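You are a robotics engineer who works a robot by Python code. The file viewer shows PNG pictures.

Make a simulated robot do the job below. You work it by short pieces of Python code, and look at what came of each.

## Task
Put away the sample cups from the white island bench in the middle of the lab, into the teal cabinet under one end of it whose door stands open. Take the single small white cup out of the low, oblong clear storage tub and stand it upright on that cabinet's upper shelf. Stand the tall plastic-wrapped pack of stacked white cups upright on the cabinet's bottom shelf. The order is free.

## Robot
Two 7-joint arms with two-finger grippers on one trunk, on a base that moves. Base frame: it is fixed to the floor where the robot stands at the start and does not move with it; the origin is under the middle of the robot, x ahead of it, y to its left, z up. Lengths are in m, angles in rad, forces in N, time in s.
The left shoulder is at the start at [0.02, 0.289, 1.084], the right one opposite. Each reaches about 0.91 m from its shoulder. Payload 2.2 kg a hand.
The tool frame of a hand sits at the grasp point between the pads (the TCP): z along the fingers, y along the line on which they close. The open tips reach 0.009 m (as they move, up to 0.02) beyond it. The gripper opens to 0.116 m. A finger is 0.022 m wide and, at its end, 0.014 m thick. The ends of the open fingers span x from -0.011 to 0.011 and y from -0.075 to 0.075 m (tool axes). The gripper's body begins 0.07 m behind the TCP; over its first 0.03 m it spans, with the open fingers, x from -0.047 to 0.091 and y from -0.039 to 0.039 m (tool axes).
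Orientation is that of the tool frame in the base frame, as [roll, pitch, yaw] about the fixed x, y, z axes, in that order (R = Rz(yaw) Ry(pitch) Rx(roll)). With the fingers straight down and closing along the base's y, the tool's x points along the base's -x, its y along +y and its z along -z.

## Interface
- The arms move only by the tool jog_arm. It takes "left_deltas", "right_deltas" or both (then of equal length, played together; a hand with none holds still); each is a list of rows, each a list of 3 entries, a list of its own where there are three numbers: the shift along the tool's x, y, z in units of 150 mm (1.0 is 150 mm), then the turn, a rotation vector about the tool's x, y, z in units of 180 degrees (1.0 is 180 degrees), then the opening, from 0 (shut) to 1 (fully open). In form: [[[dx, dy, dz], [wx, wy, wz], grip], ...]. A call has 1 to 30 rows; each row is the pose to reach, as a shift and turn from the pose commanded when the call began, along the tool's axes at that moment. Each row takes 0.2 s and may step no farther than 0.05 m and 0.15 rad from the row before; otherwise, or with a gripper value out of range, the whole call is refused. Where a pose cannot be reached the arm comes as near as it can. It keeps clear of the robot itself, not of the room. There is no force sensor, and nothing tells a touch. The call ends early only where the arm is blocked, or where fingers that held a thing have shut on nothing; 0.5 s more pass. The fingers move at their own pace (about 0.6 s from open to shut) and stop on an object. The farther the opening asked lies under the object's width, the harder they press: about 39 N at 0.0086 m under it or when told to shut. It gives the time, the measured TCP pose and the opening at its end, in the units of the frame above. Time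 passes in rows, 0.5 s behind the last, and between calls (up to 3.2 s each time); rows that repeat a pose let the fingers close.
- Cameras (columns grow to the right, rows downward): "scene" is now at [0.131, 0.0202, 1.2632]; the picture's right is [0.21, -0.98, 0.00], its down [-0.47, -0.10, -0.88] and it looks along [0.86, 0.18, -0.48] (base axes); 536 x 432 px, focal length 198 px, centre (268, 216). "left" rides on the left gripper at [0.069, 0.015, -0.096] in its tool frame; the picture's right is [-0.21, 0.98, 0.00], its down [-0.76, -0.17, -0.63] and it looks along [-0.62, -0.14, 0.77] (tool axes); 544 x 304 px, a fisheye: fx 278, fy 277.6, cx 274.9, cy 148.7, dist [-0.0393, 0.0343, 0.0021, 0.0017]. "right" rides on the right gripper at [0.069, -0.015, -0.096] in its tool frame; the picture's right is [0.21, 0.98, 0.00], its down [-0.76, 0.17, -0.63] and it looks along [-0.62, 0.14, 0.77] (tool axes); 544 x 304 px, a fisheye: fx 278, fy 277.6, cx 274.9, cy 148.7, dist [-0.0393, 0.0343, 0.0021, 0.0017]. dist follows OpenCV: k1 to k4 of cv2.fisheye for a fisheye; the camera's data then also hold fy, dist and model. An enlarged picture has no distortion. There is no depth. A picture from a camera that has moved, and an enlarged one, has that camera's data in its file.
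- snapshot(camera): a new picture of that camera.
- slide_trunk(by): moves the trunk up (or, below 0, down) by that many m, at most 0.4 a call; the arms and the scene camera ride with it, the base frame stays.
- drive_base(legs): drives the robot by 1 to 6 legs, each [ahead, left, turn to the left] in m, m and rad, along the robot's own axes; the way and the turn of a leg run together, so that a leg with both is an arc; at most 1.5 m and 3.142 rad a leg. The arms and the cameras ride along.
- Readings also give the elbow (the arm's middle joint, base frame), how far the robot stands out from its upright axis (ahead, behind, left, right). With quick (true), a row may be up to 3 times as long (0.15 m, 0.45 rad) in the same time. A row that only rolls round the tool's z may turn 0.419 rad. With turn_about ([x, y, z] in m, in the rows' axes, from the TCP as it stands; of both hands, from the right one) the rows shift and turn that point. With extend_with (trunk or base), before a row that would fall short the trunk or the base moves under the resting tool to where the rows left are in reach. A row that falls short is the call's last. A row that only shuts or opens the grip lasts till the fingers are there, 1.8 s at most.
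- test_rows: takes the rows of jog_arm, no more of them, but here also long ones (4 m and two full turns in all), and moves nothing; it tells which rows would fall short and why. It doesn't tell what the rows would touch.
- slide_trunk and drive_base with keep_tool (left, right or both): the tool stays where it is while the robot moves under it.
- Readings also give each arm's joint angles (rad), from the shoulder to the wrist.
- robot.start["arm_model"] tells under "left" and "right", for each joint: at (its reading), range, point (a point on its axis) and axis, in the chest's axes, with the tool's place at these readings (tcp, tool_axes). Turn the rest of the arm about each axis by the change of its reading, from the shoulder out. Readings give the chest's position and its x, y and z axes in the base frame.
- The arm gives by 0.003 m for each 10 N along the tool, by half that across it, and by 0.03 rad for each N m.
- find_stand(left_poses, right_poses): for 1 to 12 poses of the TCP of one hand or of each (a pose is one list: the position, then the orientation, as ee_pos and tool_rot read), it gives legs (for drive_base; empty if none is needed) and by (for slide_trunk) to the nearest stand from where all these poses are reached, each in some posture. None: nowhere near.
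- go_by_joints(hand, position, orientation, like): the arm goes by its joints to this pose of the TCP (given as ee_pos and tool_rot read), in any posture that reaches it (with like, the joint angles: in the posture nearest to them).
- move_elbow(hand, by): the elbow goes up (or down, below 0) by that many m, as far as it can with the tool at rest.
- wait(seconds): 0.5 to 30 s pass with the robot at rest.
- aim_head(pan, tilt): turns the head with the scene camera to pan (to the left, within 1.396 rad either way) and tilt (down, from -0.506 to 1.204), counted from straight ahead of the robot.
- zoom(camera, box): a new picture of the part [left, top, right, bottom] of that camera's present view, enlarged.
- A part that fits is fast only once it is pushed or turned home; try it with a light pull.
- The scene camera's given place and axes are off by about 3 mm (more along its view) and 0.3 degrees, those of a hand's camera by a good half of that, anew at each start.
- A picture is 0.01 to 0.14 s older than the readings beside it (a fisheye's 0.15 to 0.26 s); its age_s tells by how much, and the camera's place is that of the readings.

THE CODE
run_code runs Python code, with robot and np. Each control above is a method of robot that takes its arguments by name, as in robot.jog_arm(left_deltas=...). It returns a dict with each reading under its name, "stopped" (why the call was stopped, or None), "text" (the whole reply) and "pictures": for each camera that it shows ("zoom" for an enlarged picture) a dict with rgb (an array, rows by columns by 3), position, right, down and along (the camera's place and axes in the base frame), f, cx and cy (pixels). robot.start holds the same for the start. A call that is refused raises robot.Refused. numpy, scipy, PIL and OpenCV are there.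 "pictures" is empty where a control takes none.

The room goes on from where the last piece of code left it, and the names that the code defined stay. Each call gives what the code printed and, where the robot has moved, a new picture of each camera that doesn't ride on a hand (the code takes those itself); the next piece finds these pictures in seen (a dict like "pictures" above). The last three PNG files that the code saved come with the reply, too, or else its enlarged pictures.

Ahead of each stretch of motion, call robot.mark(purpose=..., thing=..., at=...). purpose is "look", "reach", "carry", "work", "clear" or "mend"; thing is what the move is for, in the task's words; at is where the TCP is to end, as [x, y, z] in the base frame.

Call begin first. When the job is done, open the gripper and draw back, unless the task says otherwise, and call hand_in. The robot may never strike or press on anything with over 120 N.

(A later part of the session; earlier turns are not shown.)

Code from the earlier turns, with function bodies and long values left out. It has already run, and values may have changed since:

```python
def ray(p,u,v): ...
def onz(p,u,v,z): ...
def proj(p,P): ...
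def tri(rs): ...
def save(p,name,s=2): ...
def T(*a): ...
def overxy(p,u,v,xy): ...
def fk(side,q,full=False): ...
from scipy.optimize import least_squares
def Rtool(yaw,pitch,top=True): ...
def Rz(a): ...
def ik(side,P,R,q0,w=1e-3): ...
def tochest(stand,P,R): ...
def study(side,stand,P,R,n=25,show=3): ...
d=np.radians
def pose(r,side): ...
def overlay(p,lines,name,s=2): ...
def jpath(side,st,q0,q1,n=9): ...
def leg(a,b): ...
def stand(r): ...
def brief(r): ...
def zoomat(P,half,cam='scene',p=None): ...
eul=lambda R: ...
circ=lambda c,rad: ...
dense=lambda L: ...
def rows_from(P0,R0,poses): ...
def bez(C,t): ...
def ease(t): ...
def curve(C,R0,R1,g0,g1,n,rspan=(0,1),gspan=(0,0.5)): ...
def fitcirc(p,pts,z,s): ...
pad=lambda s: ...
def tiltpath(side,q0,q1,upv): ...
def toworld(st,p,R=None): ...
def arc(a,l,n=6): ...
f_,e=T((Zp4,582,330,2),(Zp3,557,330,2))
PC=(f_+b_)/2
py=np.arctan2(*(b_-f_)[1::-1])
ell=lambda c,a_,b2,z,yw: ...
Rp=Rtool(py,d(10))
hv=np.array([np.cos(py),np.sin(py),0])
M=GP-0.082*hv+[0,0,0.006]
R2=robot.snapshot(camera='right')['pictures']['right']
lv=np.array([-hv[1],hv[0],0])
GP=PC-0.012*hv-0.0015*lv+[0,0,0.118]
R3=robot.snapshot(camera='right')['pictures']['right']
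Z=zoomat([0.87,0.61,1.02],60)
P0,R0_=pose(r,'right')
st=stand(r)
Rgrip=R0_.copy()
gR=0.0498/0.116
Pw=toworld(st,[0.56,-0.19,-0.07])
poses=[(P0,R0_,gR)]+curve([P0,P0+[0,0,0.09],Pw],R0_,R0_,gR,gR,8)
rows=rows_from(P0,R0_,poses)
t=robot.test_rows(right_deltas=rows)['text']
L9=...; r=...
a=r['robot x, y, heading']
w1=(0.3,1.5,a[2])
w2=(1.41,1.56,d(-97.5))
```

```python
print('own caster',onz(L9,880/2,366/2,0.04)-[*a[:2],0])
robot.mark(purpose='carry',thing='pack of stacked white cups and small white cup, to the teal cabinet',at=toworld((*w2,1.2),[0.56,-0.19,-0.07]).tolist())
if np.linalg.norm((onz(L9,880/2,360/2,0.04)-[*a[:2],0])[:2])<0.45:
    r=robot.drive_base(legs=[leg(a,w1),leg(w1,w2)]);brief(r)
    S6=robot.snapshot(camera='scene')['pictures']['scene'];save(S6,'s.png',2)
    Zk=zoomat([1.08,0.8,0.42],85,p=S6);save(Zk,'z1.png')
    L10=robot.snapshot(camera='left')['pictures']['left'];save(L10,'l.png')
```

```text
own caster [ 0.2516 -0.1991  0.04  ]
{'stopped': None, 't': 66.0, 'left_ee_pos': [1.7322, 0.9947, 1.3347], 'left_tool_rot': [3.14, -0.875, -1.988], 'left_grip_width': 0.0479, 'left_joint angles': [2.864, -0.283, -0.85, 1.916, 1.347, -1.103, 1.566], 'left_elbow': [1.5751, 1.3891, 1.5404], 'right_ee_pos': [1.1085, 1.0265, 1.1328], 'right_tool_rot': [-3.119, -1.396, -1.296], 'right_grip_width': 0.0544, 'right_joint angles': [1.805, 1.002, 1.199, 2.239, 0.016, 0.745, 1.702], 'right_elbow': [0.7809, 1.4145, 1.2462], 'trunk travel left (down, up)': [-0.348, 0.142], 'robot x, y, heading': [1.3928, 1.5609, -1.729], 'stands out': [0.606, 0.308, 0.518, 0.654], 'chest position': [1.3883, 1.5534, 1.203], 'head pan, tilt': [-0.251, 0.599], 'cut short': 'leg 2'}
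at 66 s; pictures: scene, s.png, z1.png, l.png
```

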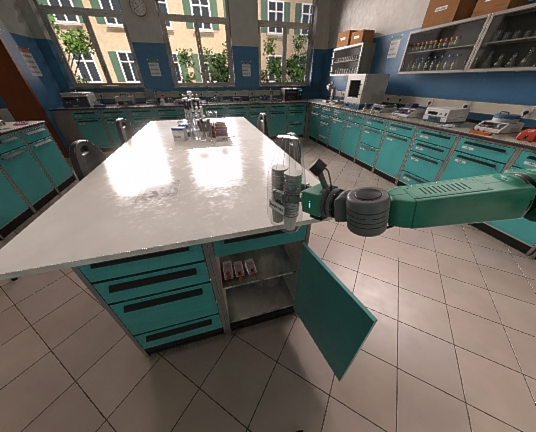

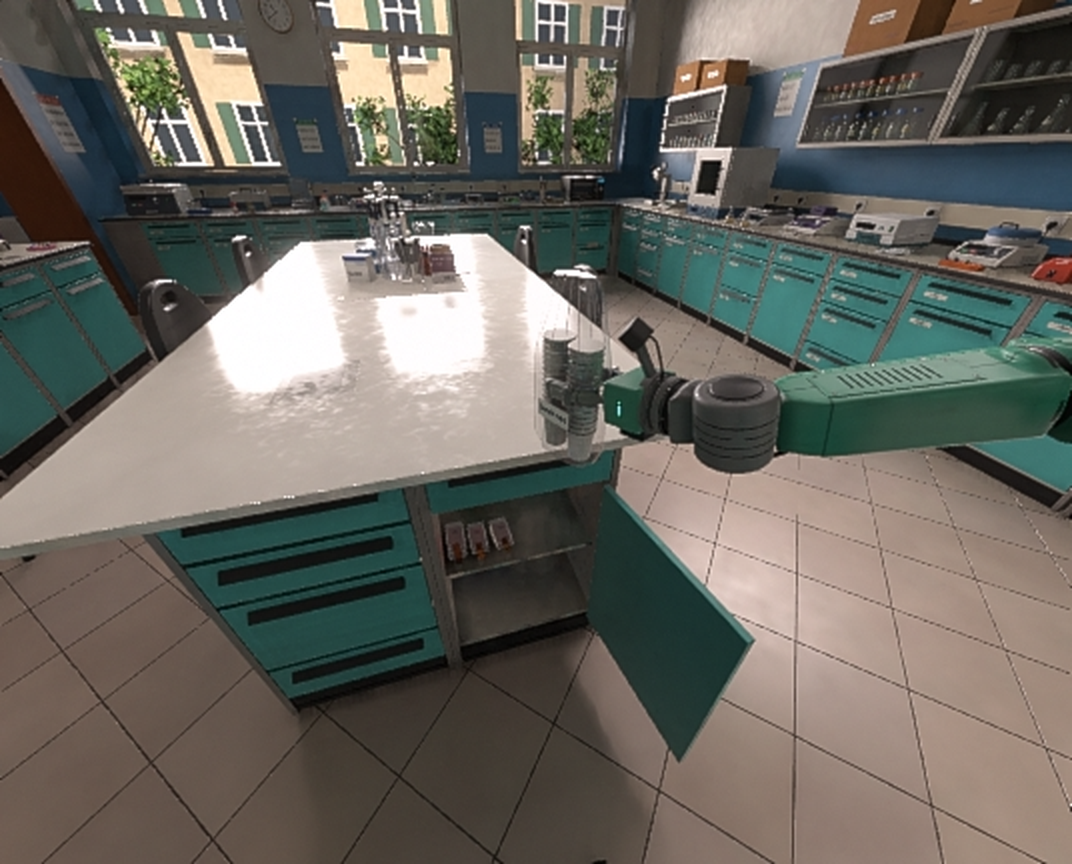

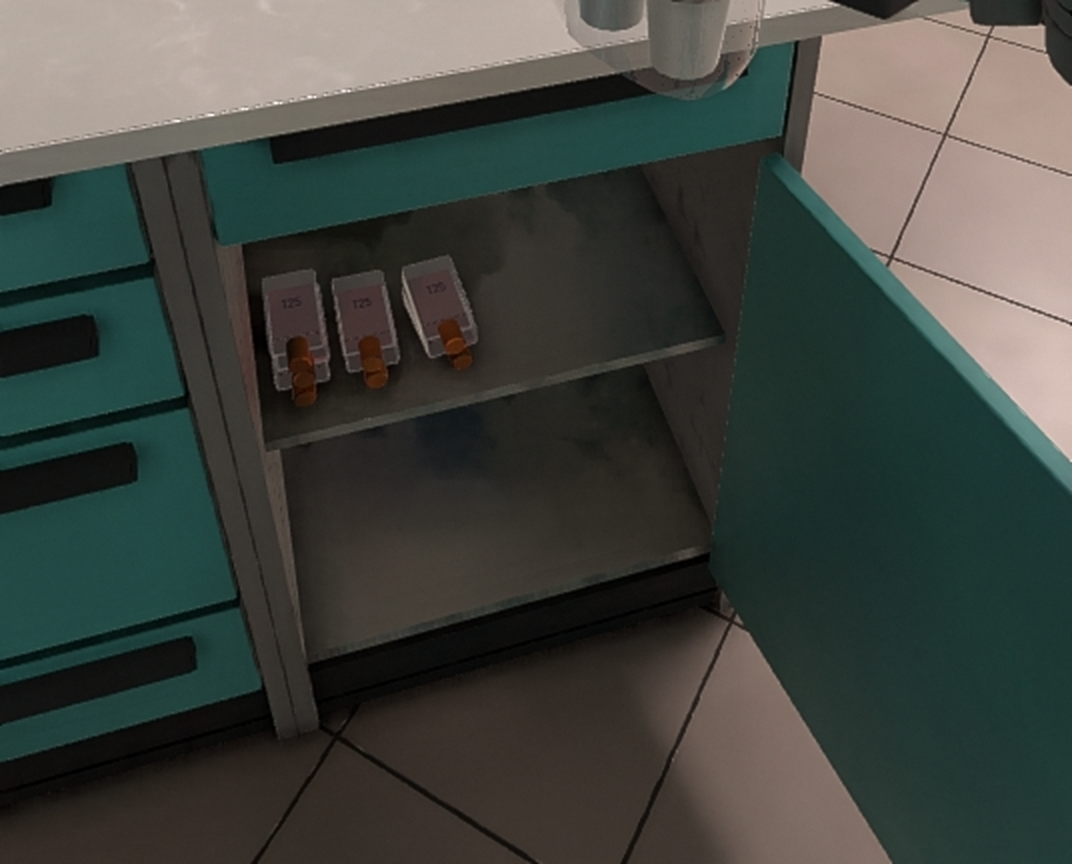

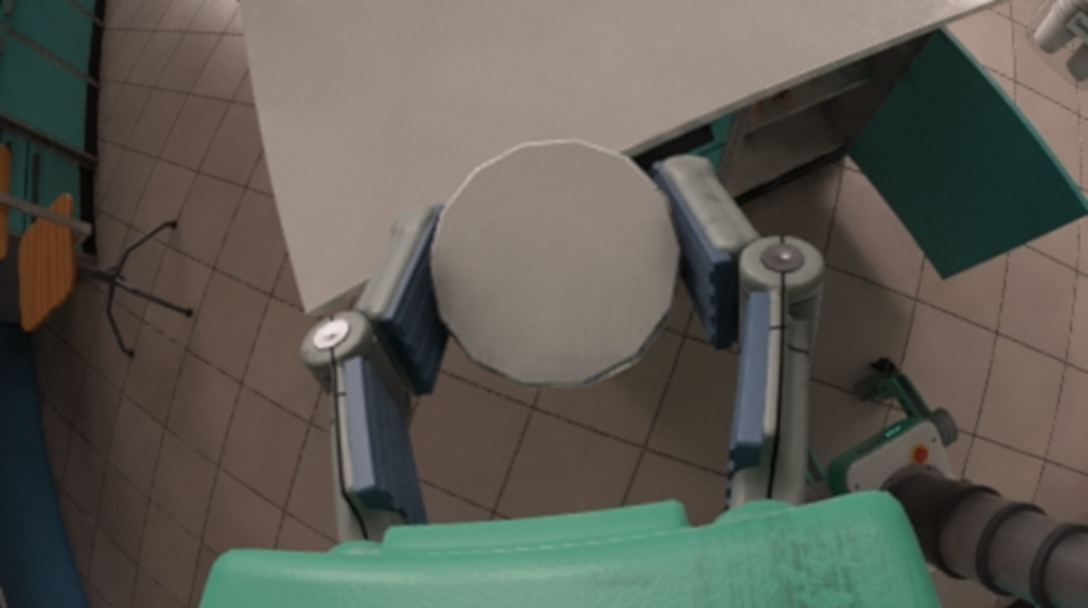

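```python
A_=onz(Zk,320/2,729/2,0);B_=onz(Zk,722/2,612/2,0);C_=onz(S6,297/2,712/2,0);print(A_,B_,C_)
e1=onz(S6,0,548/2,0.9);e2=onz(S6,560/2,448/2,0.9);print('bench edge',e1,e2,np.degrees(np.arctan2(*(e1-e2)[1::-1])))
ca=d(-8.0);U=np.array([np.cos(ca),np.sin(ca),0]);V=np.array([-np.sin(ca),np.cos(ca),0])
O=A_-((A_-B_)@U)*U;print('O',O)
ab=lambda P:np.array([(P-O)@U,(P-O)@V,P[2]])
Wc=lambda a_,b_,z:O+a_*U+b_*V+[0,0,z]
def onb(p,u,v,b):
    o,dd=ray(p,u,v);return ab(o+dd*(b-(o-O)@V)/(dd@V))
print('bench',ab(e1),ab(e2),'door end',ab(np.array([0.868,1.267,0.69])),'robot',ab(np.array(r['chest position'])))
for n,(u,v) in dict(drawL=(220,246),drawR=(782,136),shL=(267,443),shR=(724,336),botL=(308,655),botR=(711,545),post=(243,250)).items():
    print(n,[onb(Zk,u/2,v/2,b) for b in (0,-0.02,-0.05)])
Zl=robot.zoom(camera='left',box=[350,10,490,110])['pictures']['zoom']
def bright(p,g=0.55):
    q=dict(p);q['rgb']=(255*(p['rgb']/255.)**g).astype(np.uint8);return q
save(bright(Zl),'l.png',2)
```

```text
[1.3131 0.7578 0.    ] [0.8658 0.8162 0.    ] [1.8081 0.6827 0.    ]
bench edge [1.923  0.7629 0.9   ] [1.0504 0.8721 0.9   ] -7.137861158014326
O [0.8664 0.8206 0.    ]
bench [1.0544 0.0899 0.9   ] [0.1751 0.0767 0.9   ] door end [-0.0606  0.4423  0.69  ] robot [0.4148 0.7983 1.203 ]
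drawL [array([ 0.4491, -0.    ,  0.7124]), array([ 0.4509, -0.02  ,  0.6928]), array([ 0.4535, -0.05  ,  0.6633])]
drawR [array([0.0108, 0.    , 0.7143]), array([-0.0005, -0.02  ,  0.6947]), array([-0.0173, -0.05  ,  0.6653])]
shL [array([ 0.4449, -0.    ,  0.4811]), array([ 0.4466, -0.02  ,  0.4546]), array([ 0.449 , -0.05  ,  0.4148])]
shR [array([ 0.0407, -0.    ,  0.4846]), array([ 0.0303, -0.02  ,  0.4582]), array([ 0.0148, -0.05  ,  0.4187])]
botL [array([ 0.4477, -0.    ,  0.1464]), array([ 0.4494, -0.02  ,  0.11  ]), array([ 0.4519, -0.05  ,  0.0554])]
botR [array([0.0269, 0.    , 0.1507]), array([ 0.0161, -0.02  ,  0.1145]), array([-0.0001, -0.05  ,  0.0601])]
post [array([ 0.434 , -0.    ,  0.7041]), array([ 0.4353, -0.02  ,  0.6842]), array([ 0.4372, -0.05  ,  0.6544])]
at 66 s; pictures: l.png
```

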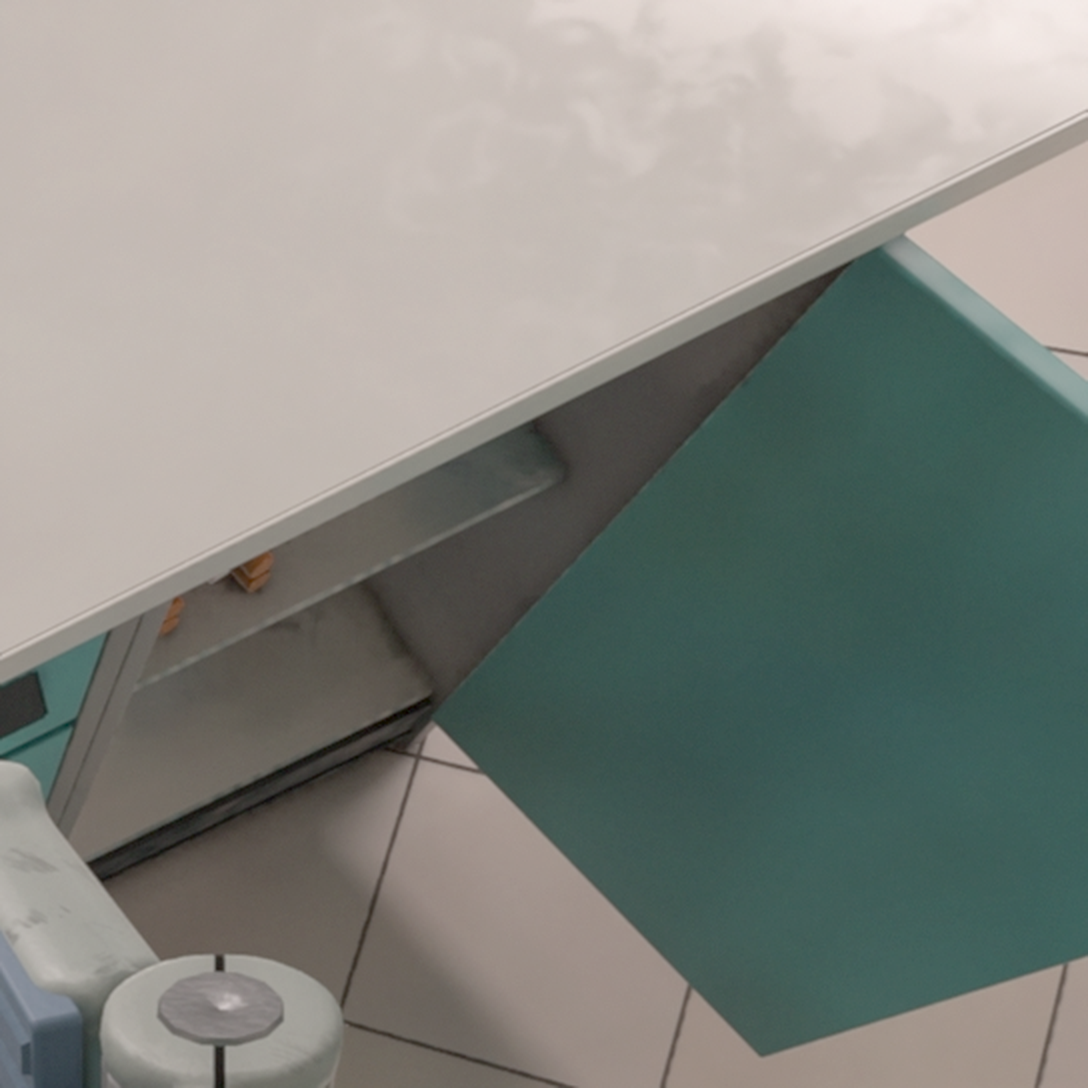

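```python
for n,x,y in (('shR',(724,336),(565,468)),('botR',(710,545),(430,690)),('door top hinge',(778,154),(903,235)),('door bottom hinge',(711,566),(435,716))):
    P,e=T((Zk,*x,2),(Zl,*y,2));print(n,ab(P),e)
P,e=T((S6,678,759,2),(Zl,762,1056,2));print('door bottom out',ab(P),e)
for n,(u,v) in dict(fl_cap=(462,362),fl_r=(479,335),fl_back=(455,280)).items(): print(n,ab(onz(Zk,u/2,v/2,0.42)))
hd=ca-np.pi/2
def ST(a_,b_,dh,z): P=Wc(a_,b_,0);return (P[0],P[1],hd+d(dh),z)
for s_ in (ST(0.40,0.47,-8,0.86),ST(0.40,0.42,-15,0.86),ST(0.38,0.42,0,0.86)):
    print(np.round(s_,3))
    o=study('right',s_,Wc(0.23,-0.115,0.232),Rtool(hd+d(5),d(10)),25,3)
    o=study('left',s_,Wc(0.15,-0.14,0.465),Rtool(hd-d(25),d(40)),25,3)
```

```text
shR [ 0.0052 -0.068   0.3963] [0.0011 0.0011]
botR [ 0.0148 -0.0241  0.1091] [0.0009 0.0009]
door top hinge [0.0166 0.0074 0.7014] [0.0012 0.0012]
door bottom hinge [0.025  0.0021 0.1122] [0.001 0.001]
door bottom out [-0.0502  0.4292  0.1178] [0.0043 0.0043]
fl_cap [ 0.2643 -0.0861  0.42  ]
fl_r [ 0.2418 -0.113   0.42  ]
fl_back [ 0.2496 -0.1873  0.42  ]
[ 1.328  1.23  -1.85   0.86 ]
    none
    0.14 [ 1.08 -0.27  1.52  0.8   0.3   0.84  1.27] elbow [1.4  0.88 0.7 ]
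    0.13 [ 1.01 -0.27  1.67  0.8   0.2   0.86  1.18] elbow [1.4  0.89 0.68]
    0.12 [ 1.16 -0.28  1.33  0.8   0.43  0.81  1.39] elbow [1.39 0.87 0.72]
[ 1.321  1.181 -1.972  0.86 ]
    none
    0.35 [ 1.03 -0.05  1.56  1.19  0.18  1.11  1.41] elbow [1.41 0.79 0.67]
    0.35 [ 0.96 -0.05  1.65  1.19  0.12  1.12  1.34] elbow [1.42 0.8  0.66]
    0.35 [ 1.08 -0.05  1.48  1.19  0.23  1.1   1.47] elbow [1.41 0.78 0.69]
[ 1.301  1.184 -1.71   0.86 ]
    0.54 [ 0.39  0.14  1.83  0.7   1.63 -0.88 -0.64] elbow [0.97 1.06 0.53]
    0.53 [ 0.35  0.13  1.97  0.69  1.5  -0.83 -0.64] elbow [0.98 1.07 0.52]
    0.49 [ 0.45  0.15  1.65  0.7  -1.34  0.94  2.51] elbow [0.97 1.05 0.53]
    0.08 [ 0.91 -0.32  1.69  0.93  0.1   0.93  1.12] elbow [1.4  0.88 0.66]
    0.08 [ 0.9  -0.32  1.7   0.93  0.1   0.93  1.12] elbow [1.4  0.88 0.66]
    0.04 [ 1.21 -0.36  1.17  0.93  0.47  0.84  1.51] elbow [1.39 0.85 0.74]
at 66 s; pictures: none, as the robot has not moved
```

```python
st=stand(r)
def here(s_,P,R):
    p,rr=tochest(s_,P,R);Pw,Rw=toworld((st[0],st[1],st[2],s_[3]),p,rr);return Pw.tolist()+eul(Rw)
for s_ in (ST(0.36,0.39,-8,0.856),ST(0.36,0.40,-12,0.856),ST(0.38,0.38,-5,0.856)):
    print(np.round(s_,3),'casters',ab(toworld(s_,[0.295,0.23,0]))[:2],ab(toworld(s_,[0.27,-0.25,0]))[:2])
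    PR,RR=Wc(0.2,-0.12,0.232),Rtool(hd+d(5),d(10))
    o=study('right',s_,PR,RR,25,4)
    print('  R',robot.find_stand(right_poses=[here(s_,PR,RR)])['text'].replace('\n',' '))
    for PL,RL in ((Wc(0.15,-0.14,0.46),Rtool(hd-d(30),d(40))),(Wc(0.33,0.07,0.55),Rtool(hd-d(65),d(40)))):
        o=study('left',s_,PL,RL,25,3)
        print('  L',robot.find_stand(left_poses=[here(s_,PL,RL)])['text'].replace('\n',' '))
```

```text
[ 1.277  1.157 -1.85   0.856] casters [0.546  0.0609] [0.0742 0.1525]
    0.49 [ 0.41  0.09  1.77  0.67  1.57 -0.83 -0.62] elbow [0.95 1.07 0.53]
    0.46 [ 0.34  0.06  2.01  0.67  1.33 -0.75 -0.6 ] elbow [0.96 1.09 0.52]
    0.46 [ 0.5   0.09  1.49  0.67 -1.32  0.93  2.54] elbow [0.94 1.05 0.54]
    0.46 [ 0.34  0.06  2.02  0.67 -1.83  0.75  2.54] elbow [0.96 1.09 0.52]
  R legs: [[0.15, 0.15, 0.0], [0.0, 0.0, 0.262]] by: -0.3
    0.37 [ 0.93 -0.03  1.62  1.32  0.12  1.07  1.24] elbow [1.43 0.79 0.64]
    0.37 [ 0.93 -0.03  1.62  1.32  0.12  1.07  1.23] elbow [1.43 0.79 0.64]
    0.37 [ 0.93 -0.03  1.62  1.32  0.12  1.07  1.23] elbow [1.43 0.79 0.64]
  L legs: [[0.0, 0.0, -0.262]] by: -0.3
    0.1 [0.46 0.58 1.99 2.42 0.34 1.17 0.46] elbow [1.67 0.86 0.58]
    0.1 [1.36 0.55 1.1  2.42 0.13 0.97 1.36] elbow [1.62 0.71 0.78]
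    0.1 [1.28 0.59 1.18 2.42 0.16 0.98 1.26] elbow [1.64 0.72 0.75]
  L legs: [] by: -0.1
[ 1.279  1.167 -1.92   0.856] casters [0.5226 0.0587] [0.0583 0.183 ]
    0.34 [ 0.58 -0.06  1.19  0.46  1.98 -0.92 -0.44] elbow [0.98 1.05 0.55]
    0.34 [ 0.41 -0.07  2.    0.45  1.17 -0.74 -0.44] elbow [1.   1.08 0.53]
    0.33 [ 0.4  -0.07  2.03  0.45  1.14 -0.73 -0.44] elbow [1.   1.09 0.53]
    0.33 [ 0.5  -0.04  1.59  0.46 -1.54  0.83  2.67] elbow [0.99 1.07 0.54]
  R legs: [[0.225, 0.15, 0.0], [0.0, 0.0, 0.262]] by: -0.3
    0.45 [0.91 0.04 1.67 1.37 0.1  1.1  1.24] elbow [1.43 0.78 0.64]
    0.44 [0.87 0.04 1.72 1.37 0.08 1.1  1.19] elbow [1.43 0.79 0.63]
    0.44 [1.12 0.03 1.38 1.37 0.25 1.06 1.5 ] elbow [1.41 0.75 0.7 ]
  L legs: [[0.075, 0.0, 0.0]] by: -0.3
    0.07 [0.8  0.71 1.66 2.44 0.25 1.08 0.84] elbow [1.67 0.78 0.65]
    0.07 [0.71 0.7  1.74 2.44 0.27 1.1  0.76] elbow [1.67 0.79 0.64]
    0.07 [0.86 0.72 1.59 2.44 0.24 1.07 0.89] elbow [1.67 0.77 0.67]
  L legs: [] by: -0.1
[ 1.296  1.144 -1.798  0.856] casters [0.583  0.0611] [0.107  0.1278]
    0.59 [ 0.59  0.19  1.22  0.82  2.09 -1.09 -0.59] elbow [0.93 1.01 0.55]
    0.49 [ 0.27  0.17  2.07  0.82  1.35 -0.75 -0.66] elbow [0.95 1.09 0.51]
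    0.28 [ 0.77  0.07  0.67  0.82 -0.59  1.26  2.72] elbow [0.95 0.96 0.58]
    0.06 [ 0.14  0.06  2.5   0.82  0.83 -0.58 -0.52] elbow [0.99 1.12 0.5 ]
  R legs: [[0.225, 0.15, 0.0]] by: -0.3
    0.25 [ 1.06 -0.15  1.43  1.22  0.23  1.01  1.38] elbow [1.42 0.78 0.68]
    0.24 [ 0.8  -0.16  1.78  1.22  0.02  1.05  1.06] elbow [1.43 0.83 0.62]
    0.24 [ 0.79 -0.16  1.78  1.22  0.01  1.05  1.05] elbow [1.43 0.83 0.61]
  L legs: [[0.075, -0.075, 0.0]] by: -0.3
    0.15 [0.2  0.32 2.21 2.36 0.33 1.31 0.11] elbow [1.64 0.96 0.52]
    0.15 [0.54 0.49 1.9  2.36 0.33 1.19 0.49] elbow [1.67 0.85 0.58]
    0.15 [0.36 0.42 2.07 2.36 0.34 1.25 0.3 ] elbow [1.66 0.9  0.54]
  L legs: [] by: -0.1
at 66 s; pictures: scene
```

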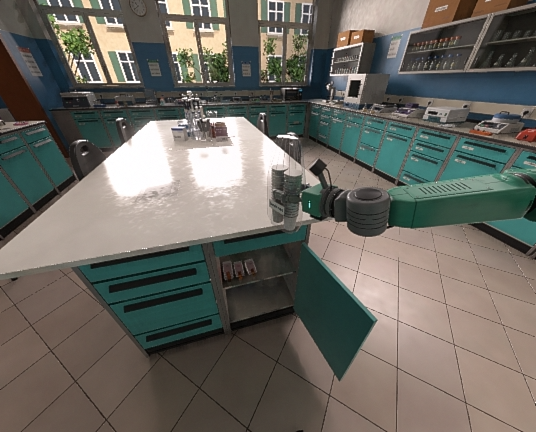

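```python
print(ab(np.array(r['right_ee_pos'])),ab(np.array(r['left_ee_pos'])),ab(np.array(r['right_elbow'])))
robot.mark(purpose='carry',thing='pack of stacked white cups',at=Wc(0.24,-0.14,0.232).tolist())
r=robot.slide_trunk(by=-0.345);brief(r)
S7=robot.snapshot(camera='scene')['pictures']['scene']
Zk2=zoomat(Wc(0.22,-0.03,0.33),70,p=S7);save(bright(Zk2,0.7),'z1.png',3)
Zl2=zoomat(Wc(0.22,-0.03,0.3),75,'left');save(bright(Zl2,0.7),'l.png',2)
```

```text
[0.2111 0.2376 1.1328] [0.8331 0.2929 1.3347] [-0.1673  0.5763  1.2462]
{'stopped': None, 't': 70.8, 'left_ee_pos': [1.7326, 0.9976, 0.9901], 'left_tool_rot': [3.14, -0.875, -1.99], 'left_grip_width': 0.0479, 'left_joint angles': [2.862, -0.283, -0.85, 1.916, 1.351, -1.103, 1.564], 'left_elbow': [1.5758, 1.3903, 1.1967], 'right_ee_pos': [1.1104, 1.0271, 0.7891], 'right_tool_rot': [-3.119, -1.396, -1.296], 'right_grip_width': 0.0544, 'right_joint angles': [1.805, 1.0, 1.199, 2.236, 0.017, 0.744, 1.7], 'right_elbow': [0.7804, 1.4165, 0.8988], 'trunk travel left (down, up)': [-0.003, 0.487], 'robot x, y, heading': [1.3928, 1.5609, -1.729], 'stands out': [0.605, 0.308, 0.519, 0.654], 'chest position': [1.3886, 1.5543, 0.8587], 'head pan, tilt': [-0.251, 0.599]}
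at 71 s; pictures: scene, z1.png, l.png
```

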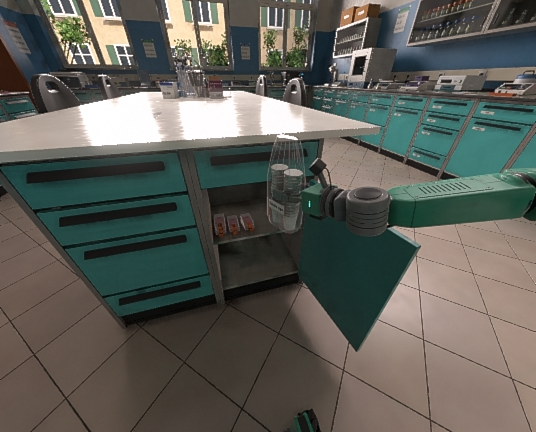

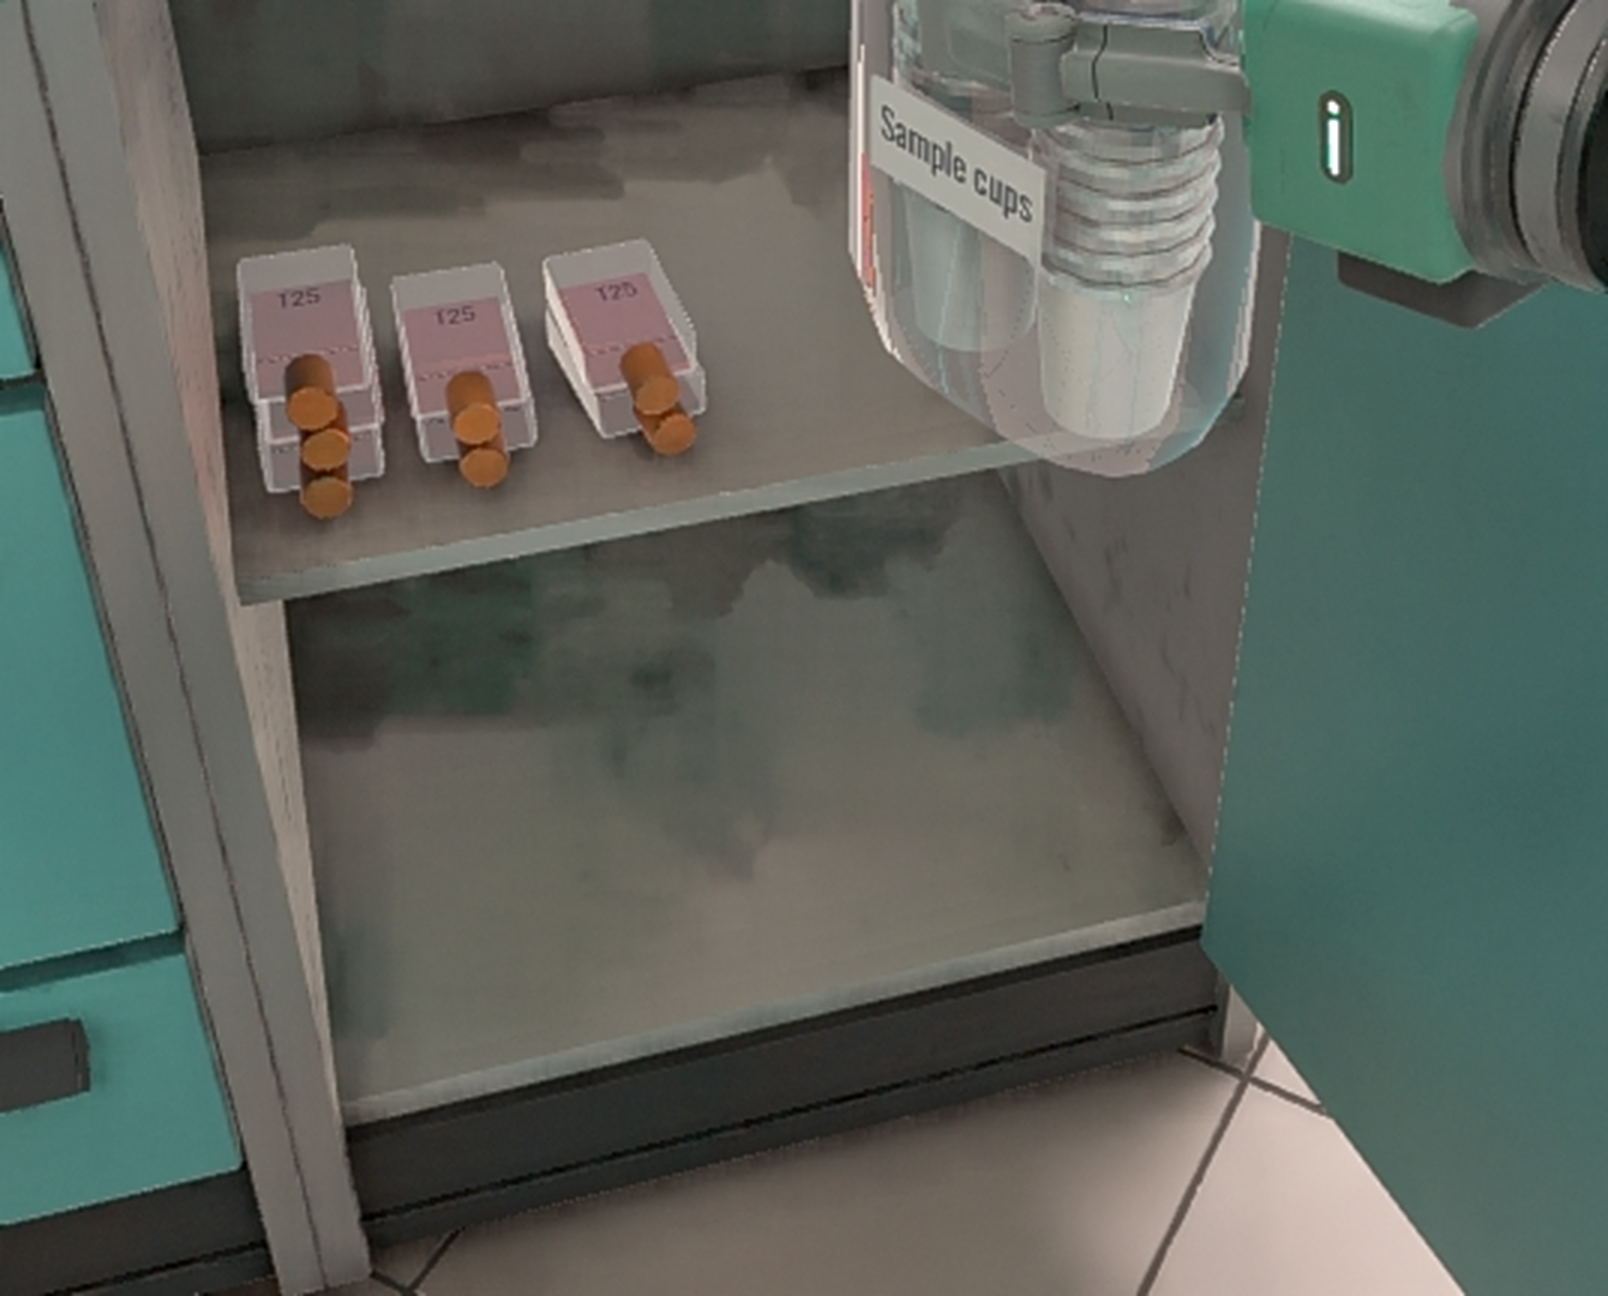

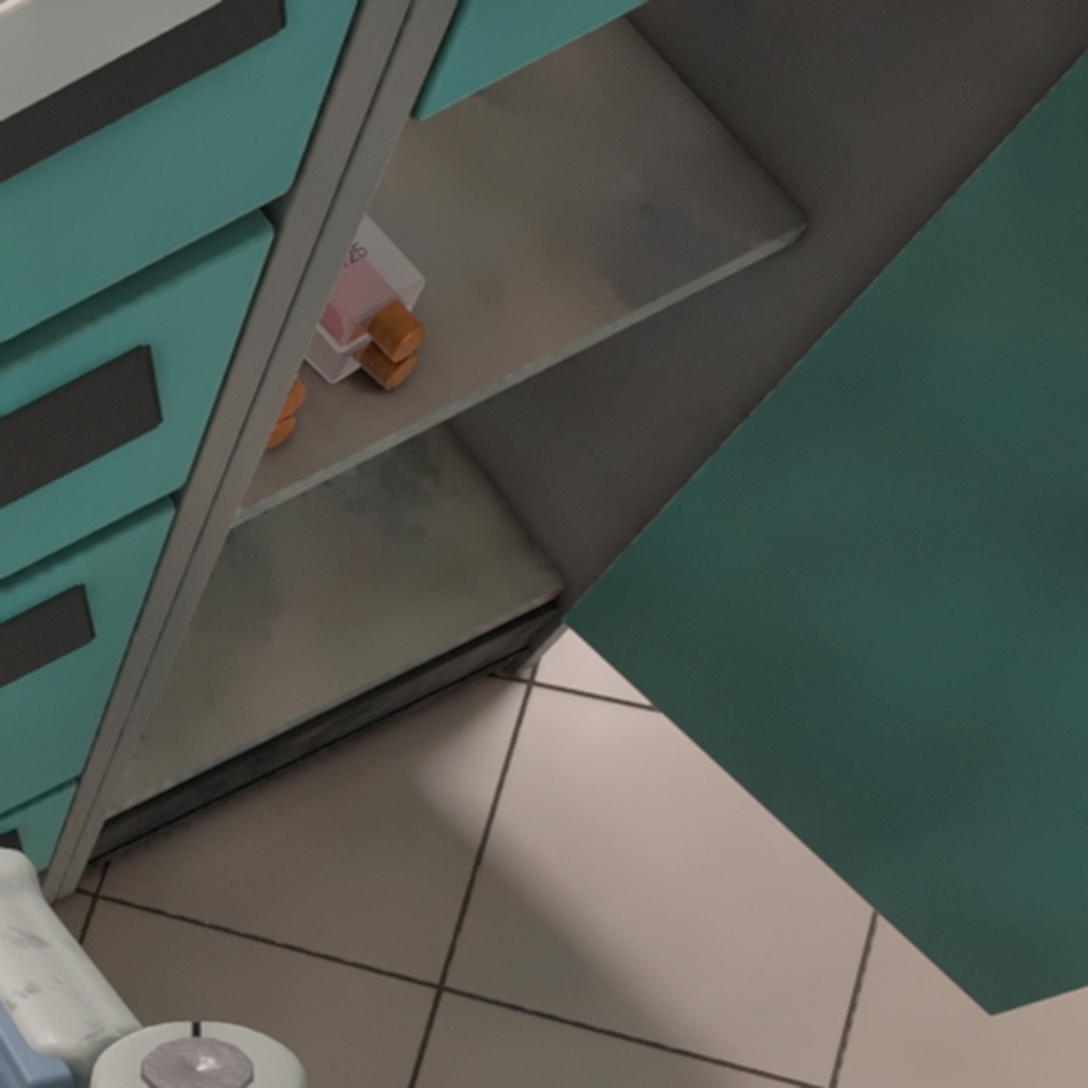

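```python
P,e=T((Zk,734,621,2),(Zk2,1248,1078,3),(Zl2,532,681,2),(Zl,418,755,2));print('tile',ab(P),e)
P,e=T((Zk,336,735,2),(Zk2,409,1292,3),(Zl2,96,896,2));print('tile2',ab(P),e)
P,e=T((Zk,463,362,2),(Zk2,675,434,3),(Zl2,401,372,2));print('cap',ab(P),e)
P,e=T((Zk,724,336,2),(Zl,565,468,2),(Zl2,806,222,2));print('shR',ab(P),e)
def fitline(obs):
    def f(x):
        b0,z0,an=x;dl=np.array([np.cos(an),np.sin(an),0]);p0=Wc(0.22,b0,z0);out=[]
        for p,u,v,s in obs:
            o,dd=ray(p,u/s,v/s);n=np.cross(dd,dl);out.append((p0-o)@n/np.linalg.norm(n))
        return out
    s=least_squares(f,[0,0.3,ca]);return s.x[:2],np.degrees(s.x[2]),np.round(s.fun,4)
print('upper top',fitline([(Zk,267,443,2),(Zk,724,336,2),(Zk2,241,579,3),(Zk2,990,446,3),(Zl2,240,512,2),(Zl2,800,225,2),(Zl,140,681,2),(Zl,560,470,2)]))
print('upper under',fitline([(Zk,269,452,2),(Zk,722,346,2),(Zk2,244,605,3),(Zk2,1000,467,3),(Zl2,232,529,2),(Zl2,796,240,2),(Zl,135,692,2),(Zl,556,483,2)]))
print('bottom top',fitline([(Zk,308,655,2),(Zk,710,545,2),(Zk2,343,1105,3),(Zk2,1203,902,3),(Zl2,112,807,2),(Zl2,555,588,2)]))
print('bottom under',fitline([(Zk,309,664,2),(Zk,710,554,2),(Zk2,346,1128,3),(Zk2,1202,924,3),(Zl2,105,820,2),(Zl2,555,599,2),(Zl,92,861,2),(Zl,430,696,2)]))
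print('flask right',ab(onz(Zk2,705/3,412/3,0.405)),ab(onz(Zk2,650/3,240/3,0.455)))
print('own caster',Rz(st[2]).T@(onz(S7,310,409,0.07)-[st[0],st[1],0]),Rz(st[2]).T@(onz(S7,321,425,0.04)-[st[0],st[1],0]))
```

```text
tile [-0.0097  0.0049 -0.0086] [0.0018 0.0015 0.0014 0.001 ]
tile2 [ 0.4362  0.0103 -0.0043] [0.0018 0.0013 0.0028]
cap [ 0.2629 -0.0905  0.4141] [0.0003 0.0011 0.0013]
shR [ 0.0054 -0.0673  0.3967] [0.0008 0.0015 0.0009]
upper top (array([-0.0639,  0.3995]), np.float64(-7.480366767922384), array([ 0.0002,  0.0011, -0.0015,  0.    ,  0.0013,  0.001 , -0.0003,
       -0.002 ]))
upper under (array([-0.0609,  0.389 ]), np.float64(-7.556542847494555), array([-0.0003,  0.0008, -0.0005, -0.0001,  0.001 , -0.    , -0.0002,
       -0.0008]))
bottom top (array([-0.0247,  0.1051]), np.float64(-7.55611967991701), array([ 0.0002,  0.0007, -0.    , -0.0005, -0.0002, -0.0003]))
bottom under (array([-0.0209,  0.0932]), np.float64(-7.578136488419413), array([-0.0005,  0.0002,  0.0003, -0.0003,  0.    ,  0.0007,  0.0002,
       -0.0007]))
flask right [ 0.2443 -0.1154  0.405 ] [ 0.2532 -0.184   0.455 ]
own caster [ 0.278  -0.2163  0.07  ] [ 0.2354 -0.2424  0.04  ]
at 71 s; pictures: none, as the robot has not moved
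```

```python
ca=d(-7.55);O=Wc(0.22,0,0);U=np.array([np.cos(ca),np.sin(ca),0]);V=np.array([-np.sin(ca),np.cos(ca),0]);O=O-0.22*U;hd=ca-np.pi/2
st=stand(r);qR=np.array(r['right_joint angles']);P0,R0_=pose(r,'right')
gyaw=np.arctan2(Rgrip[1,2],Rgrip[0,2])
Rpack=lambda yw:Rz(yw-gyaw)@Rgrip
def ddoor(P):
    x=ab(P);A=np.array([0.012,0.0]);B=np.array([-0.06,0.44]);t=np.clip((x[:2]-A)@(B-A)/((B-A)@(B-A)),0,1)
    return np.hypot(np.linalg.norm(x[:2]-A-t*(B-A)),max(0,x[2]-0.705))-0.01
def dbench(P):
    x=ab(P);return np.hypot(max(0,x[1]-0.085),max(0,abs(x[2]-0.885)-0.015))
def armpts(side,s_,q):
    p,R,pts,_=fk(side,q,True);K=[pts[1],pts[3],pts[5],p]
    return [toworld(s_,a_+(b_-a_)*t) for a_,b_ in zip(K[:-1],K[1:]) for t in np.linspace(0,1,6)]
def sim(side,s_,q,poses,show=3):
    for i,(P,R,_) in enumerate(poses):
        q,e=ik(side,*tochest(s_,P,R),q,w=3e-3);X=armpts(side,s_,q)
        if i%show==0 or i==len(poses)-1: print(i,np.round(q,2),round(e,3),'tcp',np.round(ab(P),2),'elb',np.round(ab(X[5]),2),'door',round(min(map(ddoor,X)),2),'bench',round(min(map(dbench,X)),2))
    return q
Sp=ST(0.58,0.43,8,st[3])
pl,rl=tochest(Sp,Wc(0.30,0.085,0.27),Rpack(hd));print(pl)
Pw,Rw=toworld(st,pl,rl)
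posesD=curve([P0,toworld(st,[0.52,-0.2,-0.4]),Pw],R0_,Rw,gR,gR,18)
q1=sim('right',st,qR,posesD)
print(robot.test_rows(right_deltas=rows_from(P0,R0_,posesD))['text'])
a=r['robot x, y, heading'];w1=ST(0.57,0.68,8,0)
for x,y in ((a,w1),(w1,Sp)):
    for s_ in arc(x,leg(x,y),4): print(np.round(s_,2),round(min(map(ddoor,armpts('right',(*s_,st[3]),q1))),2))
posesI=curve([Wc(0.30,0.085,0.27),Wc(0.29,0.06,0.245),Wc(0.27,-0.135,0.235)],Rpack(hd),Rpack(hd),gR,gR,6)
q2=sim('right',Sp,q1,posesI,2)
print(robot.test_rows(right_deltas=rows_from(P0,R0_,posesD+[(*toworld(st,*tochest(Sp,P,R)),g) for P,R,g in posesI]))['text'])
```

```text
[ 0.2977 -0.3253 -0.5887]
0 [ 1.75  0.99  1.2   2.23 -0.05  0.77  1.73] 0.0 tcp [0.21 0.24 0.77] elb [-0.16  0.58  0.89] door 0.15 bench 0.18
3 [ 1.53  0.96  1.17  2.23 -0.31  0.94  1.84] 0.0 tcp [0.21 0.26 0.69] elb [-0.15  0.57  0.84] door 0.11 bench 0.25
6 [ 1.25  0.89  1.11  2.15 -0.6   1.17  1.98] 0.0 tcp [0.2  0.29 0.57] elb [-0.14  0.56  0.77] door 0.09 bench 0.36
9 [ 0.98  0.8   1.05  1.98 -0.81  1.39  2.13] 0.0 tcp [0.17 0.35 0.46] elb [-0.11  0.58  0.7 ] door 0.12 bench 0.49
12 [ 0.74  0.73  1.02  1.77 -0.91  1.57  2.29] 0.0 tcp [0.14 0.42 0.36] elb [-0.09  0.61  0.64] door 0.17 bench 0.58
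15 [ 0.56  0.67  1.01  1.57 -0.94  1.68  2.44] 0.0 tcp [0.11 0.48 0.29] elb [-0.07  0.65  0.59] door 0.16 bench 0.63
17 [ 0.49  0.64  1.02  1.48 -0.94  1.71  2.5 ] 0.0 tcp [0.09 0.51 0.27] elb [-0.07  0.67  0.58] door 0.16 bench 0.65
every row is in reach
[ 1.39  1.56 -1.73] 0.16
[ 1.43  1.51 -1.67] 0.15
[ 1.48  1.46 -1.62] 0.13
[ 1.52  1.42 -1.56] 0.16
[ 1.52  1.42 -1.56] 0.16
[ 1.51  1.34 -1.56] 0.15
[ 1.51  1.25 -1.56] 0.14
[ 1.5   1.17 -1.56] 0.13
0 [ 0.49  0.64  1.02  1.45 -0.93  1.69  2.52] 0.0 tcp [0.3  0.08 0.26] elb [0.12 0.21 0.58] door 0.13 bench 0.25
2 [ 0.54  0.61  1.05  1.31 -0.89  1.55  2.59] 0.0 tcp [0.29 0.02 0.25] elb [0.13 0.19 0.58] door 0.14 bench 0.25
4 [ 0.63  0.53  1.08  1.02 -0.84  1.3   2.71] 0.0 tcp [ 0.27 -0.1   0.24] elb [0.16 0.17 0.59] door 0.16 bench 0.23
5 [ 0.65  0.48  1.09  0.88 -0.84  1.2   2.77] 0.0 tcp [ 0.27 -0.14  0.24] elb [0.18 0.16 0.58] door 0.18 bench 0.23
every row is in reach
at 71 s; pictures: scene
```

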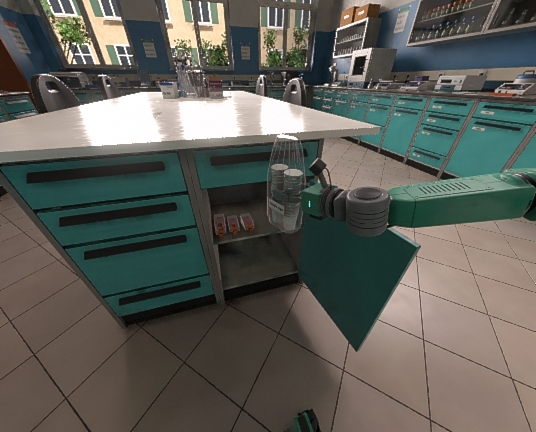

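```python
a=r['robot x, y, heading'];w1=ST(0.56,0.815,8,0)
robot.mark(purpose='carry',thing='pack of stacked white cups',at=Wc(0.27,-0.135,0.231).tolist())
r=robot.drive_base(legs=[leg(a,w1)]);print(r['stopped'],r['robot x, y, heading'],w1)
st=stand(r);qR=np.array(r['right_joint angles']);P0,R0_=pose(r,'right');print(ab(P0))
Pw,Rw=toworld(st,pl,rl)
posesD=curve([P0,toworld(st,[0.50,-0.24,-0.4]),Pw],R0_,Rw,gR,gR,18)
rows=rows_from(P0,R0_,posesD)
t=robot.test_rows(right_deltas=rows)['text'];print(t)
if 'every row is in reach' in t and ab(P0)[1]>0.18 and not r['stopped']:
    r=robot.jog_arm(right_deltas=rows);brief(r)
    st=stand(r);qR=np.array(r['right_joint angles'])
    a=r['robot x, y, heading']
    for s_ in arc(a,leg(a,Sp),6): print(np.round(s_,2),round(min(map(ddoor,armpts('right',(*s_,st[3]),qR))),2))
    sim('right',Sp,qR,posesI,2)
    R5=robot.snapshot(camera='right')['pictures']['right'];save(R5,'r.png')
```

```text
None [1.5233, 1.5529, -1.564] (np.float64(1.5283989554945023), np.float64(1.5532044237677027), np.float64(-1.5629423451609221), 0)
[0.4477 0.2228 0.7888]
every row is in reach
{'stopped': None, 't': 77.3, 'left_ee_pos': [1.9551, 1.0542, 0.9899], 'left_tool_rot': [3.138, -0.874, -1.819], 'left_grip_width': 0.0479, 'left_joint angles': [2.859, -0.283, -0.848, 1.913, 1.349, -1.101, 1.567], 'left_elbow': [1.7347, 1.4139, 1.1937], 'right_ee_pos': [1.1958, 1.2483, 0.2727], 'right_tool_rot': [-3.114, -1.396, -1.733], 'right_grip_width': 0.0544, 'right_joint angles': [0.485, 0.663, 1.026, 1.497, -0.951, 1.71, 2.503], 'right_elbow': [1.0333, 1.3996, 0.5844], "right joints allow a turn about the tool's z of": [0.524, -5.934], 'trunk travel left (down, up)': [-0.003, 0.487], 'robot x, y, heading': [1.5246, 1.5527, -1.561], 'stands out': [0.532, 0.312, 0.519,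 0.576], 'chest position': [1.5226, 1.5485, 0.8584], 'head pan, tilt': [-0.251, 0.599]}
[ 1.52  1.55 -1.56] 0.21
[ 1.52  1.48 -1.56] 0.16
[ 1.51  1.4  -1.56] 0.15
[ 1.51  1.32 -1.56] 0.14
[ 1.5   1.25 -1.56] 0.13
[ 1.5   1.17 -1.56] 0.12
0 [ 0.48  0.64  1.03  1.45 -0.94  1.69  2.52] 0.0 tcp [0.3  0.08 0.26] elb [0.12 0.21 0.58] door 0.13 bench 0.25
2 [ 0.53  0.62  1.06  1.31 -0.9   1.55  2.59] 0.0 tcp [0.29 0.02 0.25] elb [0.13 0.2  0.58] door 0.14 bench 0.25
4 [ 0.62  0.54  1.09  1.02 -0.85  1.29  2.71] 0.0 tcp [ 0.27 -0.1   0.24] elb [0.16 0.17 0.59] door 0.16 bench 0.24
5 [ 0.65  0.48  1.1   0.88 -0.85  1.2   2.77] 0.0 tcp [ 0.27 -0.14  0.24] elb [0.18 0.16 0.58] door 0.18 bench 0.23
at 77 s; pictures: scene, r.png
```

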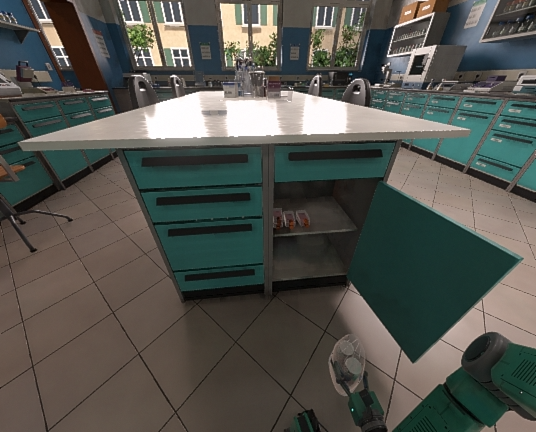

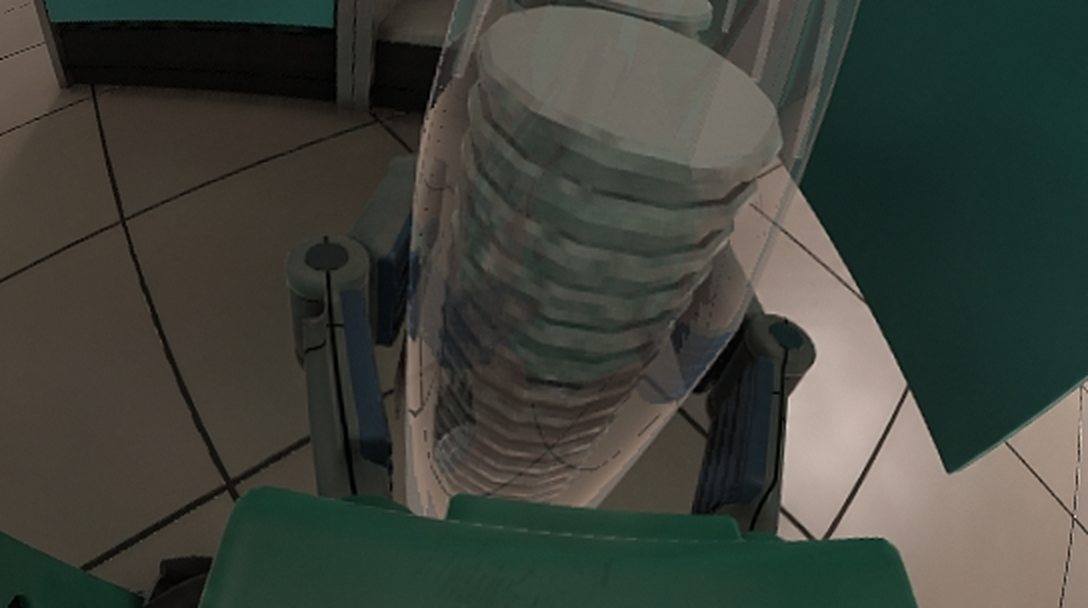

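```python
Sp=ST(0.595,0.435,8,st[3]);a=r['robot x, y, heading']
r=robot.drive_base(legs=[leg(a,(Sp[0],Sp[1],a[2]))]);print(r['stopped'],r.get('cut short'))
r=robot.aim_head(pan=-0.5,tilt=0.85);brief(r)
print(ab(np.array(r['right_ee_pos'])),ab(np.array(r['right_elbow'])))
S8=robot.snapshot(camera='scene')['pictures']['scene']
Zk3=zoomat(Wc(0.27,0.0,0.27),75,p=S8)
EDG=[([Wc(0.01,-0.023,0.113),Wc(0.45,-0.023,0.113)],'red'),([Wc(0.01,-0.062,0.403),Wc(0.45,-0.062,0.403)],'red')]
overlay(bright(Zk3,0.7),EDG,'z1.png',3)
R6=robot.snapshot(camera='right')['pictures']['right'];overlay(bright(R6,0.6),[(dense(EDG[0][0]),'red')],'r.png',3)
```

```text
None None
{'stopped': None, 't': 80.9, 'left_ee_pos': [1.954, 0.6822, 0.9899], 'left_tool_rot': [3.141, -0.875, -1.807], 'left_grip_width': 0.0479, 'left_joint angles': [2.859, -0.283, -0.848, 1.913, 1.349, -1.101, 1.567], 'left_elbow': [1.7282, 1.041, 1.1977], 'right_ee_pos': [1.1929, 0.8654, 0.2724], 'right_tool_rot': [-3.114, -1.396, -1.718], 'right_grip_width': 0.0544, 'right_joint angles': [0.485, 0.661, 1.026, 1.494, -0.951, 1.709, 2.505], 'right_elbow': [1.0299, 1.0123, 0.5851], 'trunk travel left (down, up)': [-0.003, 0.487], 'robot x, y, heading': [1.5147, 1.1736, -1.551], 'stands out': [0.532, 0.31, 0.519, 0.575], 'chest position': [1.5157, 1.1706, 0.8586], 'head pan, tilt': [-0.497, 0.848]}
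[0.3178 0.0891 0.2724] [0.1369 0.2133 0.5851]
at 81 s; pictures: scene, z1.png, r.png
```

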